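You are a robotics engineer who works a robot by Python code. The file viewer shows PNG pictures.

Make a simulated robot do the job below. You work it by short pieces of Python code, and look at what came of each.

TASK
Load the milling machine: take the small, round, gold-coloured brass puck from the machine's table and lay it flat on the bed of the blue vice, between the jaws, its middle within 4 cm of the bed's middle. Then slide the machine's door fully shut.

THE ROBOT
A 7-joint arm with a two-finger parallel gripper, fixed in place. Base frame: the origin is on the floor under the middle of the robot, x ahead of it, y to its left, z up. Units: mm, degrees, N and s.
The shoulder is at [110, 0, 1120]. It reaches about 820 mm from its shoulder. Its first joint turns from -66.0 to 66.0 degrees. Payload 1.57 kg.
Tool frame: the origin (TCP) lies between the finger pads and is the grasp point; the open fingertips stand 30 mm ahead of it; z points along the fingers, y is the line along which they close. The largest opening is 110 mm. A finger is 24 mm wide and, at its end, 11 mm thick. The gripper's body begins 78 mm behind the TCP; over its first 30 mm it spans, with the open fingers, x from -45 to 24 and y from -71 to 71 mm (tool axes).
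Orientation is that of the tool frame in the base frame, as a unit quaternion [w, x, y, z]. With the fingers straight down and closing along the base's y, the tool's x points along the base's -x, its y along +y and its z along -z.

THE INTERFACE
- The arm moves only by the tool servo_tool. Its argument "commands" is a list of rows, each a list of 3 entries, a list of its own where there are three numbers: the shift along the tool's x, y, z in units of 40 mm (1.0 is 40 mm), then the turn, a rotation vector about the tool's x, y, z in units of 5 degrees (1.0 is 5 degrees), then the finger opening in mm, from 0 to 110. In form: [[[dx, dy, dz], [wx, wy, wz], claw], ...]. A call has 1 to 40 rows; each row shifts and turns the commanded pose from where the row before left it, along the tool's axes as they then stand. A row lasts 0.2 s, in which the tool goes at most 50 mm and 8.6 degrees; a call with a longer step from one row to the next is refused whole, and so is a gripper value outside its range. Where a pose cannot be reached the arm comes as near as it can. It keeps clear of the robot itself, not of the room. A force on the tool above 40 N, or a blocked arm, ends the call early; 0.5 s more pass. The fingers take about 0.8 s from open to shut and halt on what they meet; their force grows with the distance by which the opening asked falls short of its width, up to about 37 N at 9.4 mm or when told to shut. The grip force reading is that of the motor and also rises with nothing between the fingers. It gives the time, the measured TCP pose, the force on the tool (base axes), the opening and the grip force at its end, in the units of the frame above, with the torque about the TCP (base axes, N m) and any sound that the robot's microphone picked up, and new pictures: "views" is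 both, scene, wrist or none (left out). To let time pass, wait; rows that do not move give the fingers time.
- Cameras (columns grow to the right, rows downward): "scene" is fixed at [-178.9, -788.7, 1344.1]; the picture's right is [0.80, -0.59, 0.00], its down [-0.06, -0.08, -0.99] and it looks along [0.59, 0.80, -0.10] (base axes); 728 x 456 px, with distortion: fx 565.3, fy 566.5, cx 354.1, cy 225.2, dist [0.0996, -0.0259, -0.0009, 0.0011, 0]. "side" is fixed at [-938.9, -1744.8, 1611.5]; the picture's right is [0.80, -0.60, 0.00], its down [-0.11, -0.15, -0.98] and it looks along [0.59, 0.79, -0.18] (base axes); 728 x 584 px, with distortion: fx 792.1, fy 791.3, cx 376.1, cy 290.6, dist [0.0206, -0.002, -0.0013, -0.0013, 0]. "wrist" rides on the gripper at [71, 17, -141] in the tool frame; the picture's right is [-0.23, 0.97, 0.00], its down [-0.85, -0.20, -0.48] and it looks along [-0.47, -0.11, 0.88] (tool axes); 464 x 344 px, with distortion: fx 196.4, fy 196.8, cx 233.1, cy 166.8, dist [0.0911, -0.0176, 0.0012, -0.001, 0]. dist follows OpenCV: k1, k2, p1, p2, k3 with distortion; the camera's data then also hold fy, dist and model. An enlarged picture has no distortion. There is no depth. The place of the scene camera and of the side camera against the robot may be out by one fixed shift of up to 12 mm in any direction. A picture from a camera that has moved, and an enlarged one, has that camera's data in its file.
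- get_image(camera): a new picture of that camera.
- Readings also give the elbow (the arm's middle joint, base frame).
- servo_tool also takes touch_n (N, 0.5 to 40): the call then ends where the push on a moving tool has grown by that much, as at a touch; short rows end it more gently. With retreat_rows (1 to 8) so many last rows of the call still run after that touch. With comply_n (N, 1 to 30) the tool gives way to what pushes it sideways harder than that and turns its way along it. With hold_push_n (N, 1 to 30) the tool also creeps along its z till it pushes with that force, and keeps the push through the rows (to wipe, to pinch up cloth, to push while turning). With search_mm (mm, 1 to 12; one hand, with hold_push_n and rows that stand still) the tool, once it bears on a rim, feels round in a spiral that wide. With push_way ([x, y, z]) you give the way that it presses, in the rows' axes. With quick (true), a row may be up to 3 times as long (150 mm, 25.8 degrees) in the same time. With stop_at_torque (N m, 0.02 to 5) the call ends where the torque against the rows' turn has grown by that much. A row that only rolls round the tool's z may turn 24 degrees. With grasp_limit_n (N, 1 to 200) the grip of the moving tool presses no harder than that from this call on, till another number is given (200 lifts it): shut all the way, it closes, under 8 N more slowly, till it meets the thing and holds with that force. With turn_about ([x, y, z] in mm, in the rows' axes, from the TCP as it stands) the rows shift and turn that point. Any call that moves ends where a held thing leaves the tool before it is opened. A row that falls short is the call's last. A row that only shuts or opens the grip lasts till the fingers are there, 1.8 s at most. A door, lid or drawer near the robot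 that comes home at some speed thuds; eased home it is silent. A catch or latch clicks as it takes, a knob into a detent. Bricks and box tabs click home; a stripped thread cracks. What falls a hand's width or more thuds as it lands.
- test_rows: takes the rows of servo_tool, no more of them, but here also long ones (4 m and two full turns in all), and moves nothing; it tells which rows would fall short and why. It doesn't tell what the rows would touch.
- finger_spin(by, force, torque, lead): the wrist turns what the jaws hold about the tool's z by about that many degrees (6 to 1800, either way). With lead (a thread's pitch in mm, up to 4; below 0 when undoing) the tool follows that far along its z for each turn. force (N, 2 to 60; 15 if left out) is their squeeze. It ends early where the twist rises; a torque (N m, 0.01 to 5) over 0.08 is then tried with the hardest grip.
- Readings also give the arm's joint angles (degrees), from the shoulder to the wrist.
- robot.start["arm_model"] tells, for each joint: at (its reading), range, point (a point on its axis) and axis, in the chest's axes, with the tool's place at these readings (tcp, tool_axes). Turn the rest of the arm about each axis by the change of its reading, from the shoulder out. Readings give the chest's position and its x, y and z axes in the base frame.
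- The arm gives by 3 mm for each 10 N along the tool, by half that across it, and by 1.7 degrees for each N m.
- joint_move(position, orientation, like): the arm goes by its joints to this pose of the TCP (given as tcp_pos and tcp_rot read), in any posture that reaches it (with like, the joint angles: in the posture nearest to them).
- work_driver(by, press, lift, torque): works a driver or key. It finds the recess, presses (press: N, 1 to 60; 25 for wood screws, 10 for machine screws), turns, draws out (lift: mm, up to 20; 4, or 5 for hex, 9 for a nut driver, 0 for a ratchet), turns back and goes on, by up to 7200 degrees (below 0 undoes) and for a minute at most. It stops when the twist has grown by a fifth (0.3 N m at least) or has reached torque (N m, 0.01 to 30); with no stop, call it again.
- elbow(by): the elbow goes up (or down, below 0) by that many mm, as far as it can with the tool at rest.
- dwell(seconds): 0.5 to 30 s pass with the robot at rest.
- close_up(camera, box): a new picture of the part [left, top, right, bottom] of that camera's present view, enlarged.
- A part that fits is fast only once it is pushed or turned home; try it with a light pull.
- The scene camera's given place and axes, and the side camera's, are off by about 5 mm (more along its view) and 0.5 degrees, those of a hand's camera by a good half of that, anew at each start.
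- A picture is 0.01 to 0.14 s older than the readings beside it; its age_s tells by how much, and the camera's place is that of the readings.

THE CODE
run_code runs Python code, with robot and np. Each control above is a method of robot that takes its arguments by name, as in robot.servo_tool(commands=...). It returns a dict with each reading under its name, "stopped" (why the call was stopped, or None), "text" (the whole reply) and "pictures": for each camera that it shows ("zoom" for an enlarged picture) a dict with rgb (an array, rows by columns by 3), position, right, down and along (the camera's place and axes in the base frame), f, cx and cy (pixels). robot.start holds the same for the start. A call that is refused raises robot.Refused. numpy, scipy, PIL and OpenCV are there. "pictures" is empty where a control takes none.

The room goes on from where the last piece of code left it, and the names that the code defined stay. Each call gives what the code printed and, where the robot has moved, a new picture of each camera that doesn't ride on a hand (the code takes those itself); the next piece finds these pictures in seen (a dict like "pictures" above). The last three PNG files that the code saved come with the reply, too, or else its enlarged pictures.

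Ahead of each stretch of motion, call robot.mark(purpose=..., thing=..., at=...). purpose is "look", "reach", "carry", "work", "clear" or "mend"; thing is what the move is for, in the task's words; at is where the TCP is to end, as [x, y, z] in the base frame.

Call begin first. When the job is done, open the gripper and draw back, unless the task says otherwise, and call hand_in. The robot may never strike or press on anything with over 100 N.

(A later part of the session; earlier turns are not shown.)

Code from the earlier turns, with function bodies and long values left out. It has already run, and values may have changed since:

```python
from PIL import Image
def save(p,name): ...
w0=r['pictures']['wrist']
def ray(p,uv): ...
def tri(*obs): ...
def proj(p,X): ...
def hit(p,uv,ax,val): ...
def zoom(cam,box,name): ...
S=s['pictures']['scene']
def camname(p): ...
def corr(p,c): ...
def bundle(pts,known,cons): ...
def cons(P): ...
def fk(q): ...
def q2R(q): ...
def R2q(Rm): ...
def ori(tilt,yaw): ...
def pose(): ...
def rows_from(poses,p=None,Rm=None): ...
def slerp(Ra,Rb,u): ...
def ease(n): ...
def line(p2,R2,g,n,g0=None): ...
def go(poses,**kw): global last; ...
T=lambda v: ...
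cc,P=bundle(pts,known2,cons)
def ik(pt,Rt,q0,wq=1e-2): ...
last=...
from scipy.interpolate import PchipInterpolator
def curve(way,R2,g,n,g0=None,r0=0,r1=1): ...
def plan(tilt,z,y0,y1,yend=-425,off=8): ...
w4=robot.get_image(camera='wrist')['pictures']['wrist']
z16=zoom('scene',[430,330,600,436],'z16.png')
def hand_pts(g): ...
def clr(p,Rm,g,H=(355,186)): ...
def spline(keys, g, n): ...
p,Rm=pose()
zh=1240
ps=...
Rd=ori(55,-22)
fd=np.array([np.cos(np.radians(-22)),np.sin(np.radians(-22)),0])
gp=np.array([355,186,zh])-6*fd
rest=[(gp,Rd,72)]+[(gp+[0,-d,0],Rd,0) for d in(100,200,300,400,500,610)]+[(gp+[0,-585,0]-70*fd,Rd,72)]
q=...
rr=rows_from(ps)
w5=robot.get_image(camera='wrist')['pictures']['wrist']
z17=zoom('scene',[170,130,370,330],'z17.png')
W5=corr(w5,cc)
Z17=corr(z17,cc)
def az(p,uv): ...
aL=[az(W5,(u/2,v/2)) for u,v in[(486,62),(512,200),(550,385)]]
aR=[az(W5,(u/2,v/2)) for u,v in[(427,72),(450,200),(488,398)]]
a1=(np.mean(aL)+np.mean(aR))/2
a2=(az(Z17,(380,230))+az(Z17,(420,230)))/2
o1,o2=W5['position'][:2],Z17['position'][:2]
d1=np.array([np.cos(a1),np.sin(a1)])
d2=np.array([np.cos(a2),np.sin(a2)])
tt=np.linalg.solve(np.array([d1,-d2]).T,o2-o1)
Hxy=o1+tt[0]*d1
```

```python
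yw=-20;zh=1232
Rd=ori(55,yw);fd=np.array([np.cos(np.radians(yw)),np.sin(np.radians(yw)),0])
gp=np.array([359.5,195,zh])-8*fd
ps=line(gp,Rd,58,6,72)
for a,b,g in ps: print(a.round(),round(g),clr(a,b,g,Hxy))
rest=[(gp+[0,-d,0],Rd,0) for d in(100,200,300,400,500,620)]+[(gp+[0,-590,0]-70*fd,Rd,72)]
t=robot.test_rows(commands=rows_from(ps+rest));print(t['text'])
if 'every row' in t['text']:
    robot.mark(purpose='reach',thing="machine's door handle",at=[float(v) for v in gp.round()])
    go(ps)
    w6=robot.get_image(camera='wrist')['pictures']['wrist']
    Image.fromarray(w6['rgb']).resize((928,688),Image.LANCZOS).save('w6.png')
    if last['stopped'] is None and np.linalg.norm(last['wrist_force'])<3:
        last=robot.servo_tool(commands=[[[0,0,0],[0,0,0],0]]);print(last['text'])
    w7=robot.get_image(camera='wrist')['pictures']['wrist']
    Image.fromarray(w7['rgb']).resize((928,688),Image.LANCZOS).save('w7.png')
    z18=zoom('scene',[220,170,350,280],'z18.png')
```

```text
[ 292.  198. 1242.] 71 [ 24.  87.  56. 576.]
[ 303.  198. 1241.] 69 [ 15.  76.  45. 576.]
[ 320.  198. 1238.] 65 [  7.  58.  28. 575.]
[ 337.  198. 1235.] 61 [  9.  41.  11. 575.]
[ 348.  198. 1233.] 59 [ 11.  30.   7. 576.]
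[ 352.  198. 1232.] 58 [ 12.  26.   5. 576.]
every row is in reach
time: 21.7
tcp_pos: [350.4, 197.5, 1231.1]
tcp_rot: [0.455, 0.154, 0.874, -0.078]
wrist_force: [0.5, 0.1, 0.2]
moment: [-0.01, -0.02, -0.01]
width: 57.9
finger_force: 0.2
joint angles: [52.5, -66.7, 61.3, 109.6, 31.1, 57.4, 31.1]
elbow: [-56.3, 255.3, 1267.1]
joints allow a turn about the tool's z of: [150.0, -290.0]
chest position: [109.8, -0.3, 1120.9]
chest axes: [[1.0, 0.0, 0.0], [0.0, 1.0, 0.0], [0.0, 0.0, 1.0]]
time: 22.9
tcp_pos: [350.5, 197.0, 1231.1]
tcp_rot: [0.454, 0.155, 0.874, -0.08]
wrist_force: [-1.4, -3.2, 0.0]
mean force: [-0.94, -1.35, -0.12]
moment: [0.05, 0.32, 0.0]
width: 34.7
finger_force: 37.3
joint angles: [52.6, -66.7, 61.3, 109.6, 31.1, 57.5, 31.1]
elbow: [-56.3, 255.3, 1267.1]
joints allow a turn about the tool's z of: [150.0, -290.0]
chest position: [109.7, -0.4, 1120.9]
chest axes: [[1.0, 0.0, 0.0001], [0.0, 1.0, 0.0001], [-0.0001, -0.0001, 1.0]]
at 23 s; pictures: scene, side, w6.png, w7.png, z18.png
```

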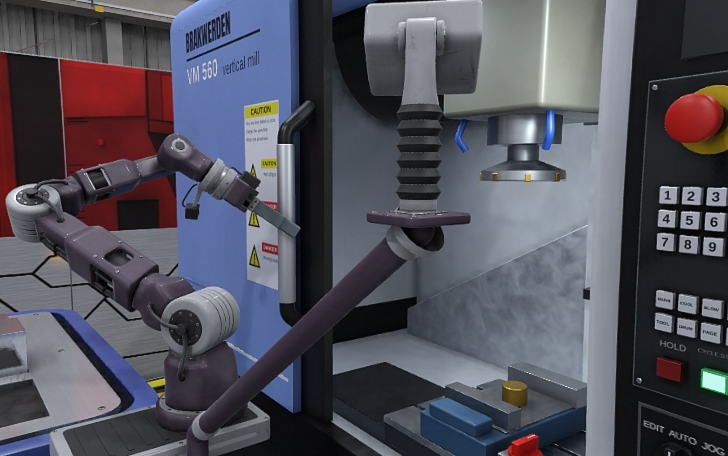

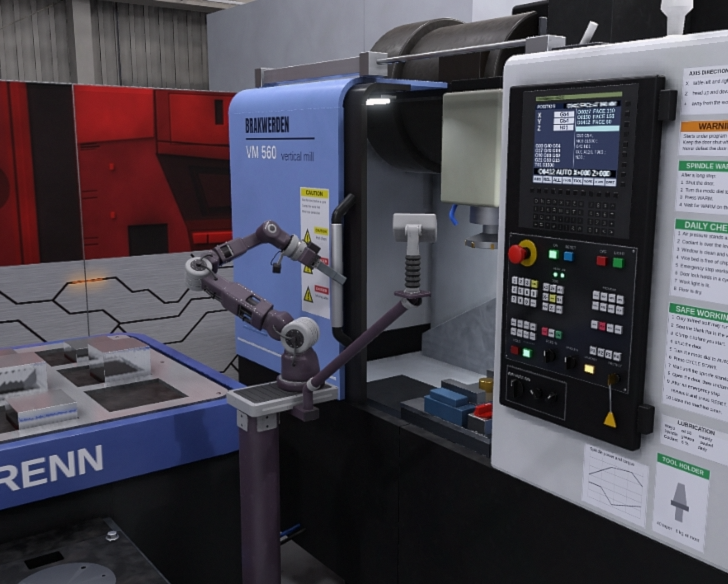

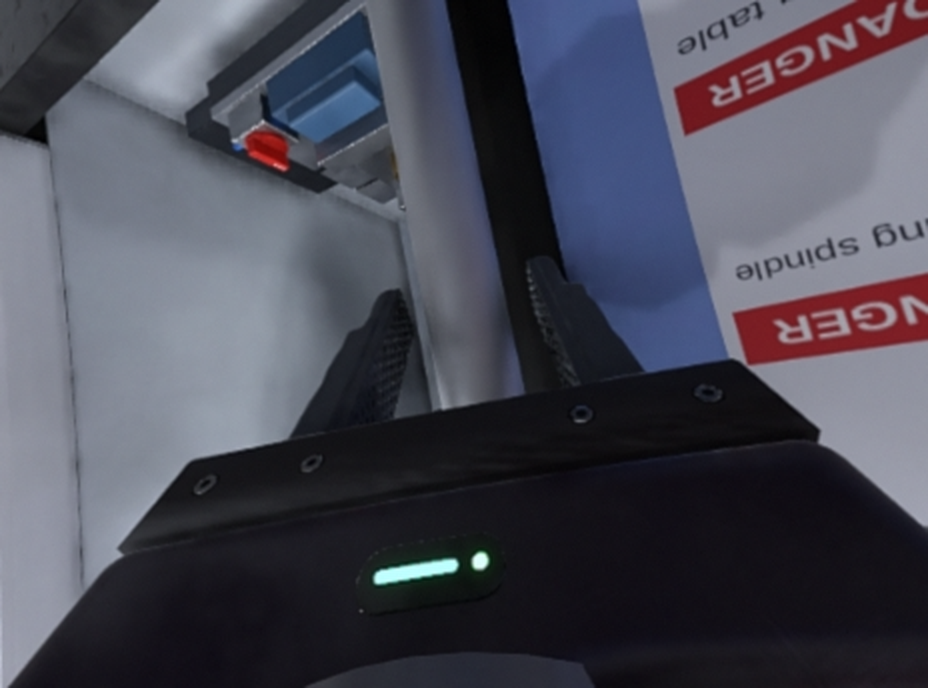

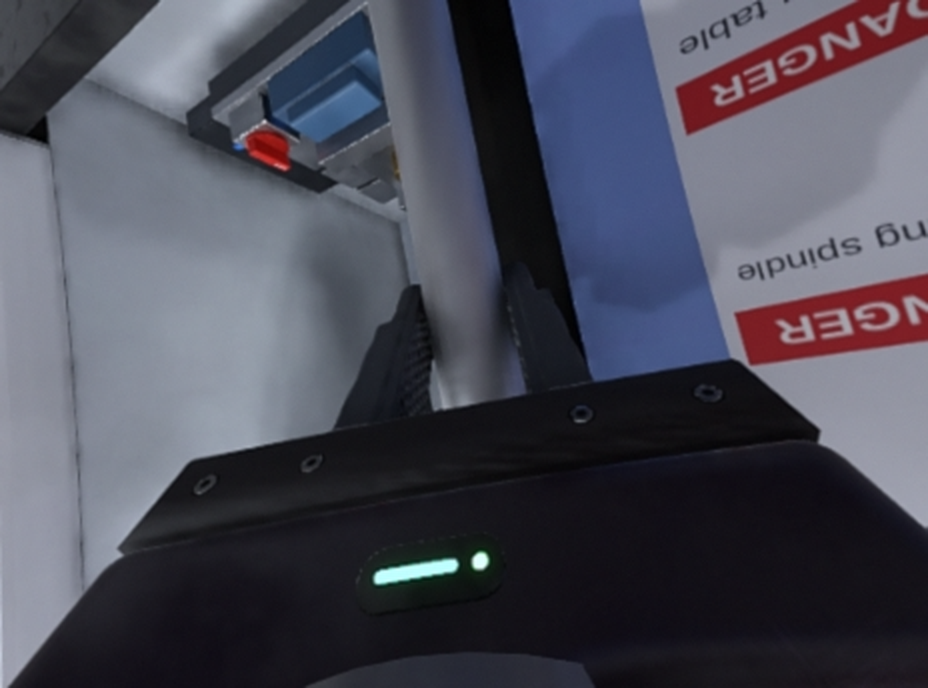

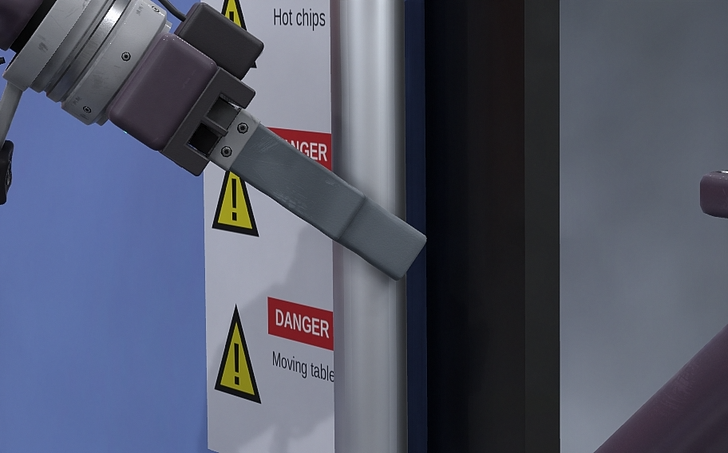

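```python
p,Rm=pose();p_open=p.copy()
robot.mark(purpose='work',thing="machine's door",at=[350,-388,1231])
n=27;v=np.array([min(1,(i+.6)/5,(n-1-i+1)/5) for i in range(n)]);us=np.cumsum(v)/v.sum()
ps=[(p+np.array([-0.5,-540,0])*u,Rm,0) for u in us]
t=robot.test_rows(commands=rows_from(ps+[(p+[0,-615,0],Rm,0)]));print(t['text'])
if 'every row' in t['text']:
    go(ps,comply_n=12)
    w8=robot.get_image(camera='wrist')['pictures']['wrist']
    Image.fromarray(w8['rgb']).resize((928,688),Image.LANCZOS).save('w8.png')
    z19=zoom('side',[380,20,600,200],'z19.png')
```

```text
every row is in reach
time: 28.8
tcp_pos: [352.6, -338.4, 1229.2]
tcp_rot: [0.458, 0.129, 0.877, -0.065]
wrist_force: [-0.1, 8.6, 4.4]
moment: [0.01, -0.05, 0.54]
width: 34.7
finger_force: 36.9
joint angles: [-33.9, -28.2, -76.2, 111.4, 4.1, 27.4, -39.2]
elbow: [-2.8, -107.3, 1420.4]
joints allow a turn about the tool's z of: [250.0, -200.0]
chest position: [109.8, 0.0, 1120.9]
chest axes: [[1.0, 0.0, 0.0001], [0.0, 1.0, -0.0003], [-0.0001, 0.0003, 1.0]]
at 29 s; pictures: scene, side, w8.png, z19.png
```

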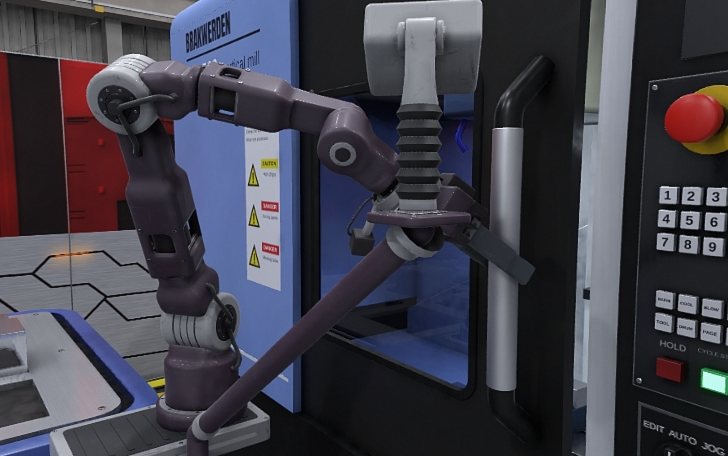

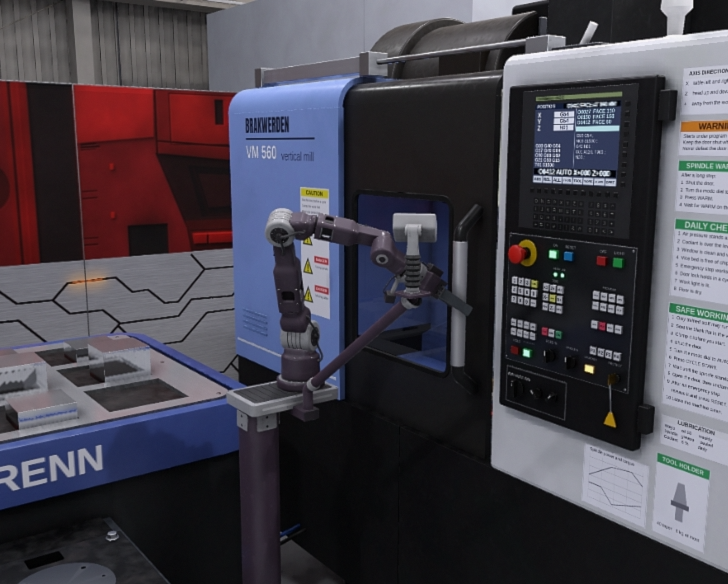

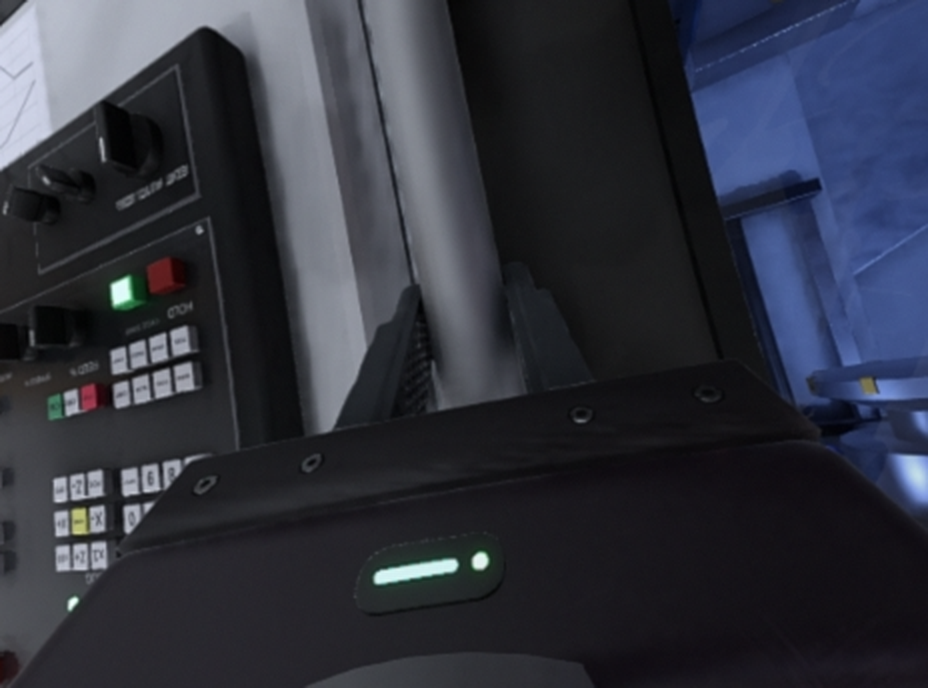

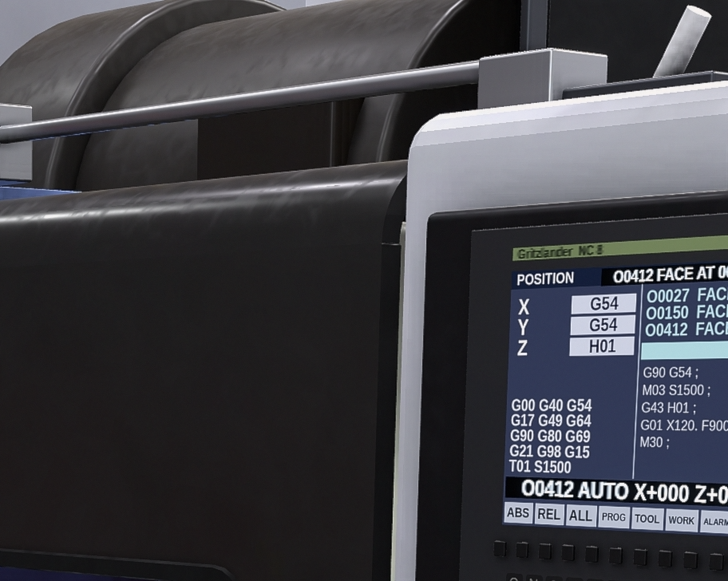

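```python
p,Rm=pose()
ps=[(p+np.array([0,-d,0]),Rm,0) for d in np.arange(4,73,4)]
t=robot.test_rows(commands=rows_from(ps));print(t['text'])
if 'every row' in t['text']:
    robot.mark(purpose='work',thing="machine's door",at=[352,-388,1229])
    go(ps,touch_n=15)
    w9=robot.get_image(camera='wrist')['pictures']['wrist']
    Image.fromarray(w9['rgb']).resize((928,688),Image.LANCZOS).save('w9.png')
    z20=zoom('scene',[480,200,680,456],'z20.png')
    z21=zoom('side',[420,330,560,480],'z21.png')
```

```text
every row is in reach
time: 31.6
tcp_pos: [351.7, -373.0, 1230.7]
tcp_rot: [0.457, 0.13, 0.877, -0.066]
wrist_force: [1.1, 2.1, -0.2]
moment: [-0.05, -0.14, 0.15]
width: 34.7
finger_force: 37.4
joint angles: [-42.2, -31.0, -84.5, 105.0, -0.1, 30.1, -38.5]
elbow: [0.2, -136.9, 1409.3]
joints allow a turn about the tool's z of: [240.0, -190.0]
chest position: [109.8, -0.2, 1120.9]
chest axes: [[1.0, 0.0, 0.0], [0.0, 1.0, -0.0001], [0.0, 0.0001, 1.0]]
heard: click
stopped in row 11: the force on the tool changed by as much as was asked; the commanded pose now lies on the row's line, as far along as the tool got
at 32 s; pictures: scene, side, w9.png, z20.png, z21.png
```

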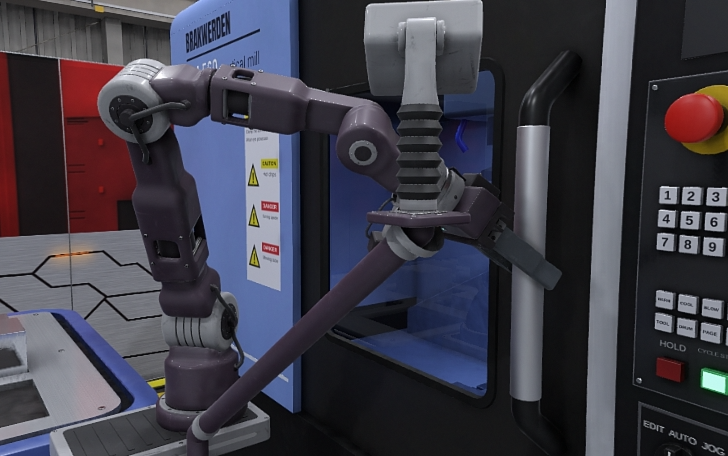

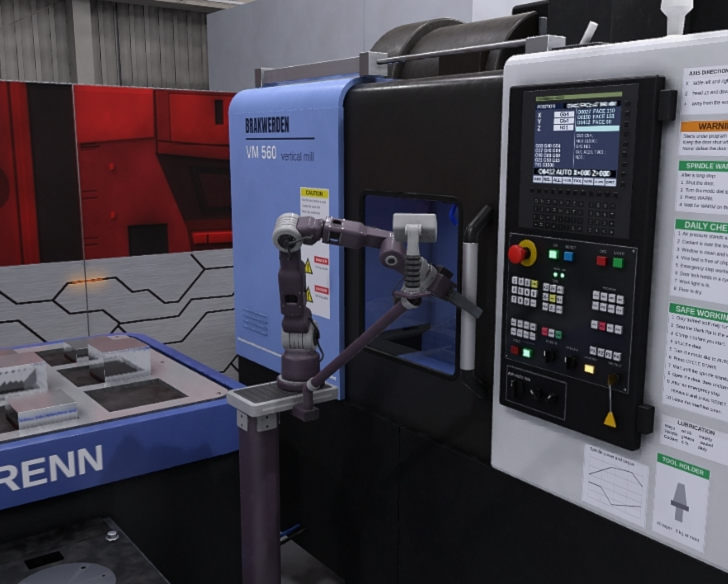

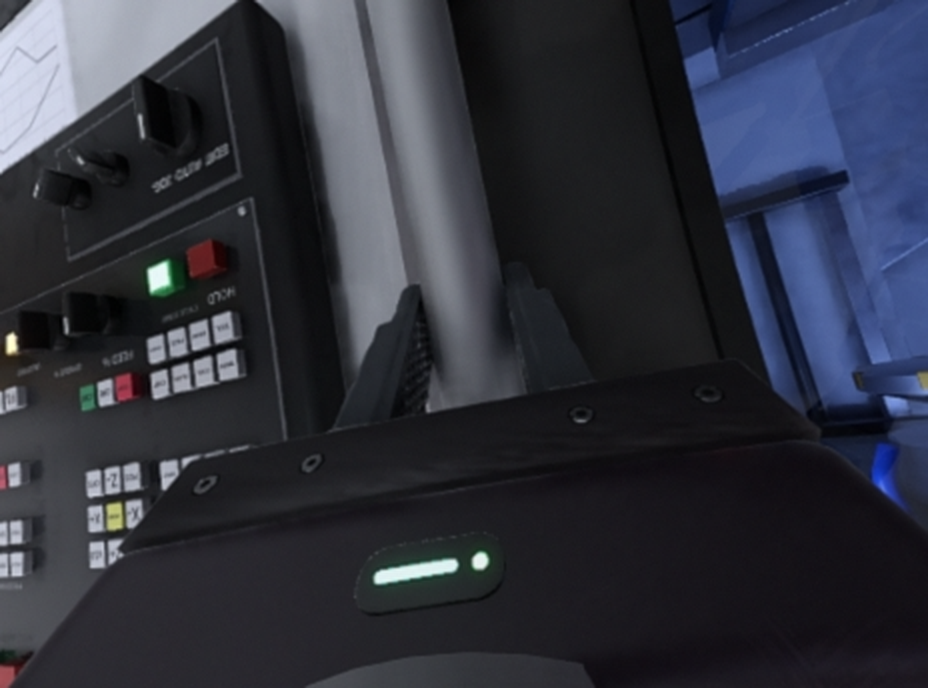

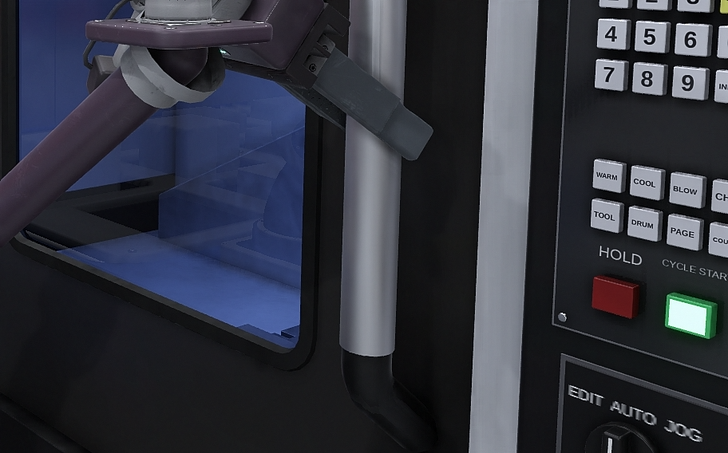

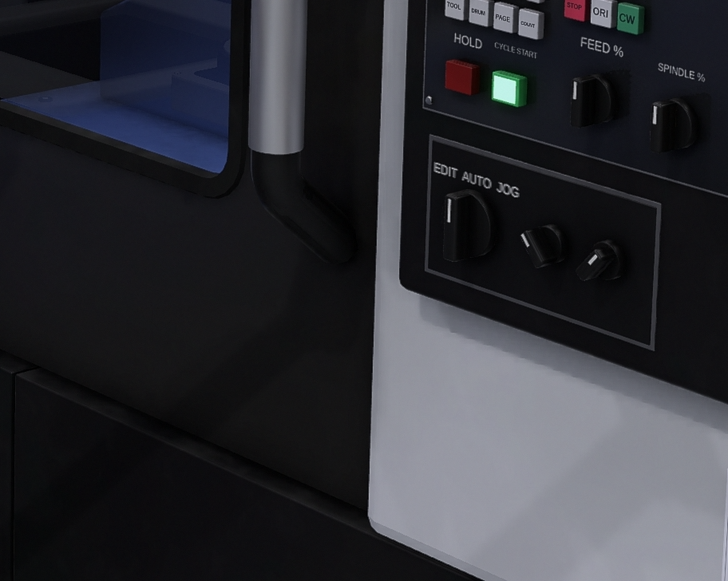

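```python
def vert(*obs):
    A=np.zeros((2,2));b=np.zeros(2)
    for p_,uv in obs:
        p_=corr(p_,cc);a=az(p_,uv);d=np.array([np.cos(a),np.sin(a)]);M=np.eye(2)-np.outer(d,d);A+=M;b+=M@p_['position'][:2]
    return np.linalg.solve(A,b).round(1)
print('jamb front',vert((w8,(308/2,30/2)),(w8,(362/2,330/2)),(z20,(485,10)),(z20,(470,450))),vert((w9,(356/2,10/2)),(w9,(404/2,280/2)),(z20,(485,10)),(z20,(470,450))))
print('jamb back',vert((w5,(45/2,150/2)),(w5,(75/2,560/2)),(w0,(171,150))))
print('door edge open',vert((w5,(412/2,20/2)),(w5,(440/2,170/2)),(z18,(525,200))))
print('door edge at 535',vert((w8,(361/2,10/2)),(w8,(410/2,270/2)),(S,(575,200))))
print('handle now',vert((w9,((385+472)/2,120/2)),(z20,(371,250))))
zw9=zoom('wrist',[150,0,270,150],'zw9.png')
z22=zoom('side',[450,30,570,130],'z22.png')
z23=zoom('side',[500,80,660,300],'z23.png')
```

```text
jamb front [ 396.3 -425.2] [ 397.5 -424.4]
jamb back [ 517.7 -537.5]
door edge open [419.9 151.9]
door edge at 535 [ 410.9 -393.9]
handle now [766.  -68.4]
at 32 s; pictures: zw9.png, z22.png, z23.png
```

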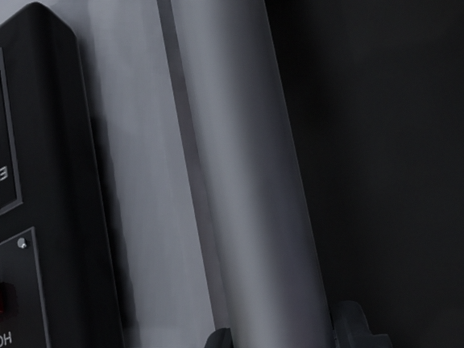

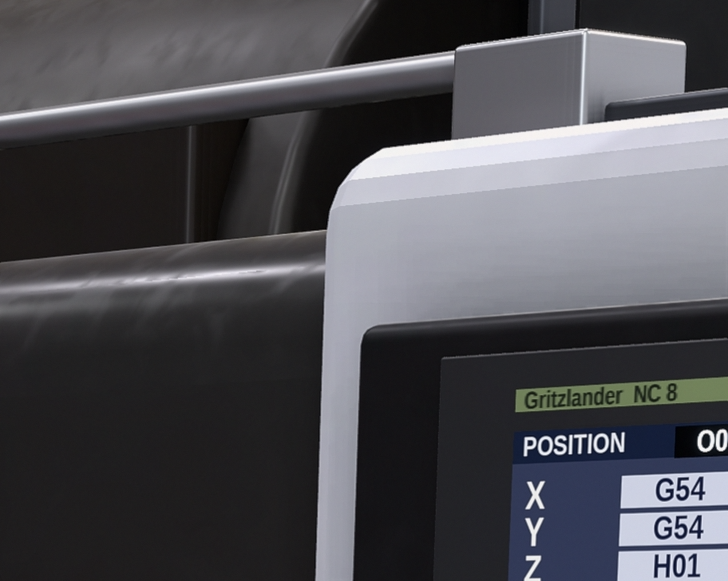

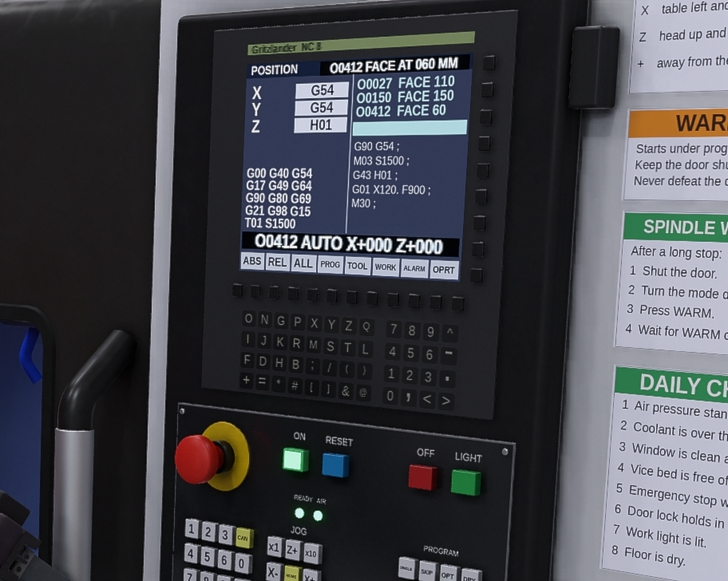

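```python
print('side view at 535',hit(corr(z19,cc),(381,243),0,421),hit(corr(z19,cc),(406,243),0,397))
p,Rm=pose()
robot.mark(purpose='work',thing="machine's door",at=[352,-376,1231])
go([(p+np.array([0,-d,0]),Rm,0) for d in np.arange(2,15,2)],touch_n=24)
```

```text
side view at 535 [ 421.  -380.5 1725.7] [ 397.  -428.7 1722.7]
time: 33.1
tcp_pos: [351.8, -373.0, 1230.7]
tcp_rot: [0.456, 0.13, 0.878, -0.066]
wrist_force: [0.6, 1.7, 1.1]
moment: [0.1, 0.23, 0.3]
width: 34.7
finger_force: 36.8
joint angles: [-42.3, -31.0, -84.5, 104.8, -0.3, 30.4, -38.3]
elbow: [0.2, -136.9, 1409.3]
joints allow a turn about the tool's z of: [240.0, -190.0]
chest position: [109.8, -0.2, 1120.9]
chest axes: [[1.0, 0.0, 0.0], [0.0, 1.0, -0.0001], [0.0, 0.0001, 1.0]]
stopped in row 5: the force on the tool changed by as much as was asked; the commanded pose now lies on the row's line, as far along as the tool got
at 33 s; pictures: scene, side
```

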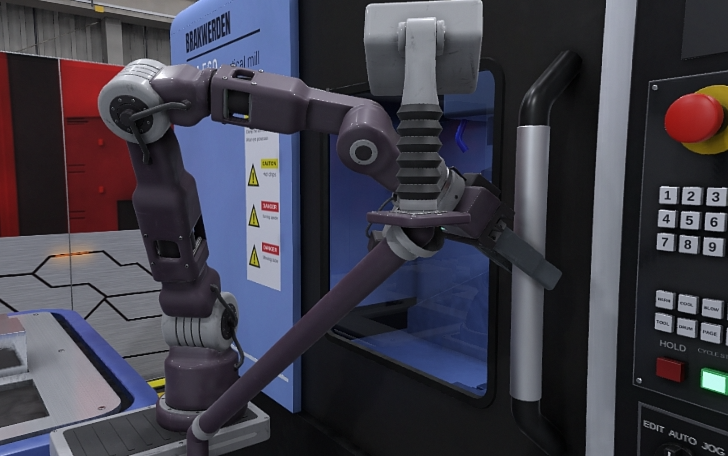

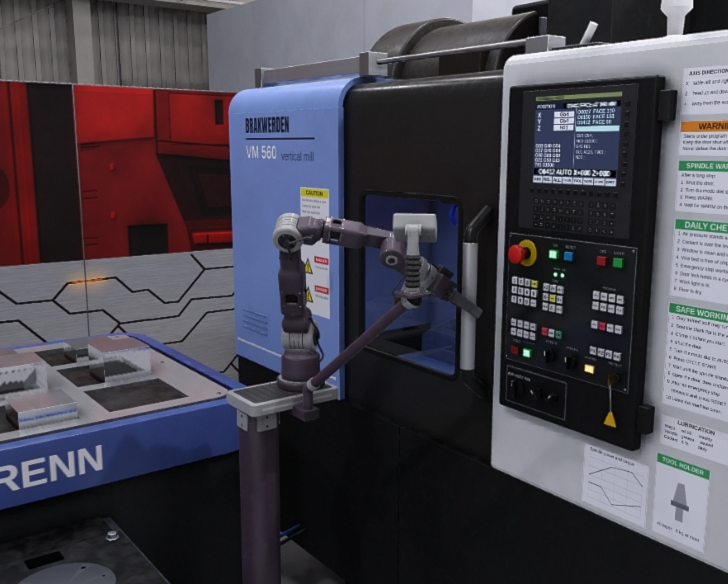

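```python
p,Rm=pose()
zb4=zoom('scene',[480,280,620,440],'zb4.png')
pe=p-120*Rm[:,2]
ps=line(pe,Rm,70,6)
for a,b,g in [(p,Rm,70)]+ps: print(a.round(),clr(a,b,g,(360.5,-375.5)))
t=robot.test_rows(commands=rows_from(ps));print(t['text'])
if 'every row' in t['text']:
    robot.mark(purpose='clear',thing="machine's door handle",at=[float(v) for v in pe.round()])
    go([(p,Rm,70)]+ps)
    w10=robot.get_image(camera='wrist')['pictures']['wrist']
    Image.fromarray(w10['rgb']).resize((928,688),Image.LANCZOS).save('w10.png')
    zaf=zoom('scene',[480,280,620,440],'zaf.png')
```

```text
[ 352. -373. 1231.] [ 18.  26. 521.  21.]
[ 345. -371. 1235.] [ 18.  32. 520.  28.]
[ 330. -366. 1247.] [ 18.  48. 520.  44.]
[ 305. -359. 1265.] [ 27.  73. 520.  70.]
[ 280. -351. 1284.] [ 46.  98. 520.  96.]
[ 264. -347. 1295.] [ 60. 113. 520. 112.]
[ 258. -345. 1300.] [ 66. 120. 520. 119.]
every row is in reach
time: 35.3
tcp_pos: [256.7, -344.3, 1298.2]
tcp_rot: [0.456, 0.138, 0.876, -0.071]
wrist_force: [-0.3, 0.1, 1.1]
moment: [-0.02, -0.04, 0.01]
width: 69.7
finger_force: 0.1
joint angles: [-15.6, -33.4, -63.8, 98.4, 2.0, 50.5, -39.8]
elbow: [-51.6, -72.6, 1407.2]
joints allow a turn about the tool's z of: [190.0, -100.0]
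chest position: [109.8, -0.3, 1120.9]
chest axes: [[1.0, 0.0, 0.0], [0.0, 1.0, 0.0], [0.0, 0.0, 1.0]]
at 35 s; pictures: scene, side, zb4.png, w10.png, zaf.png
```

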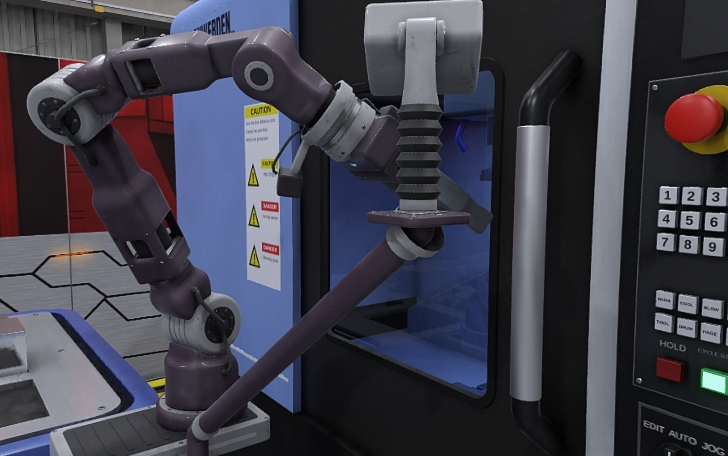

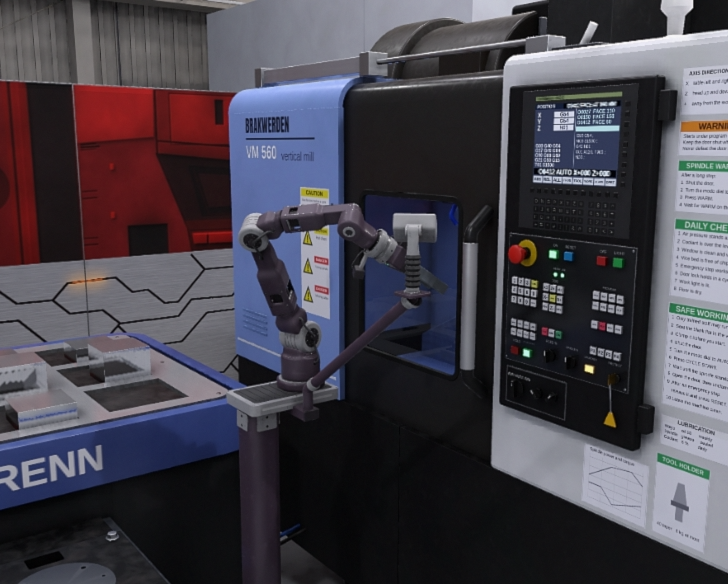

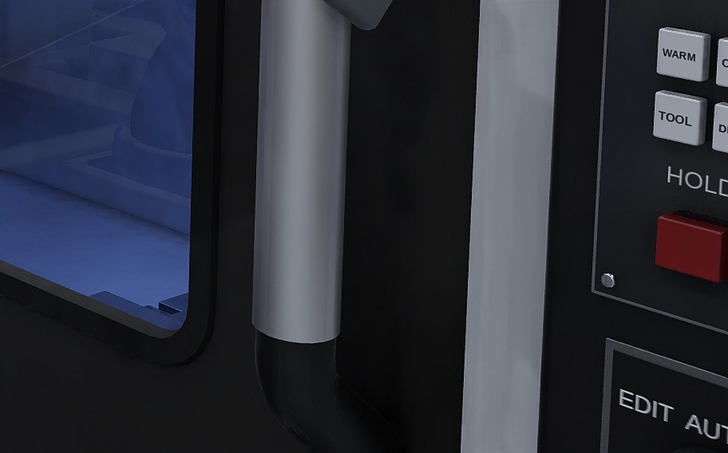

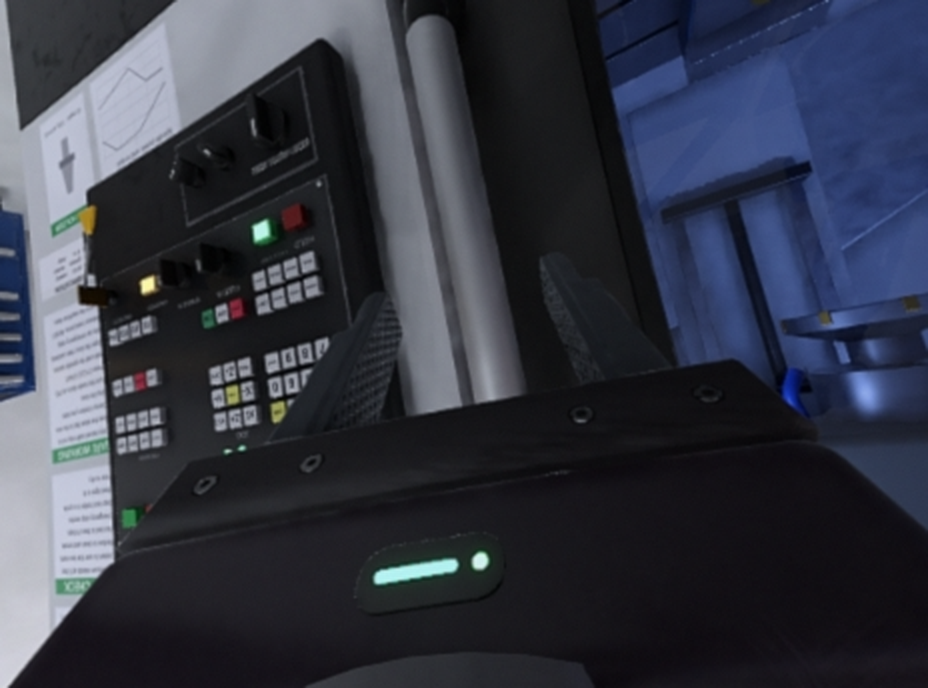

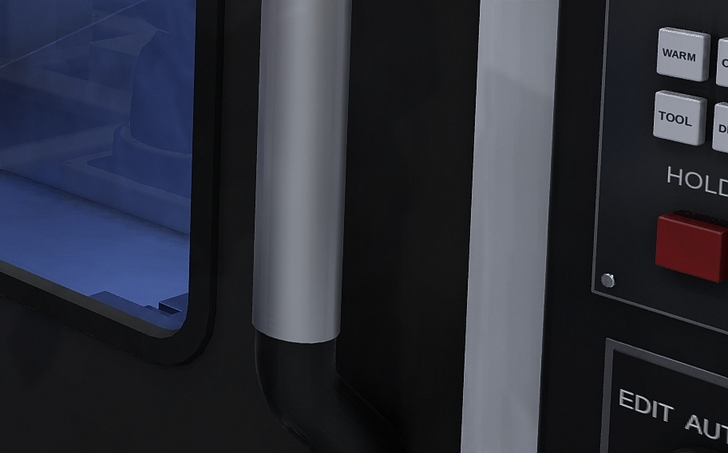

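```python
W10=corr(w10,cc);print('expected puck top',proj(W10,[756.6,-48.5,894]),'far rim',proj(W10,[780,-40,894]))
zz=zoom('wrist',[340,0,420,60],'zz.png');print(proj(corr(zz,cc),[756.6,-48.5,894]),proj(corr(zz,cc),[780,-40,894]))
```

```text
expected puck top [388.63923169  -8.00297744] far rim [390.08780329  -2.66236709]
[272.22155963 -30.98464338] [281.45369212  -2.01089921]
at 35 s; pictures: zz.png
```

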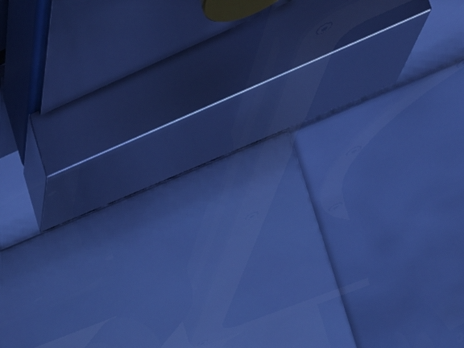

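Request:
hand_in()

```text
Handed in.
```

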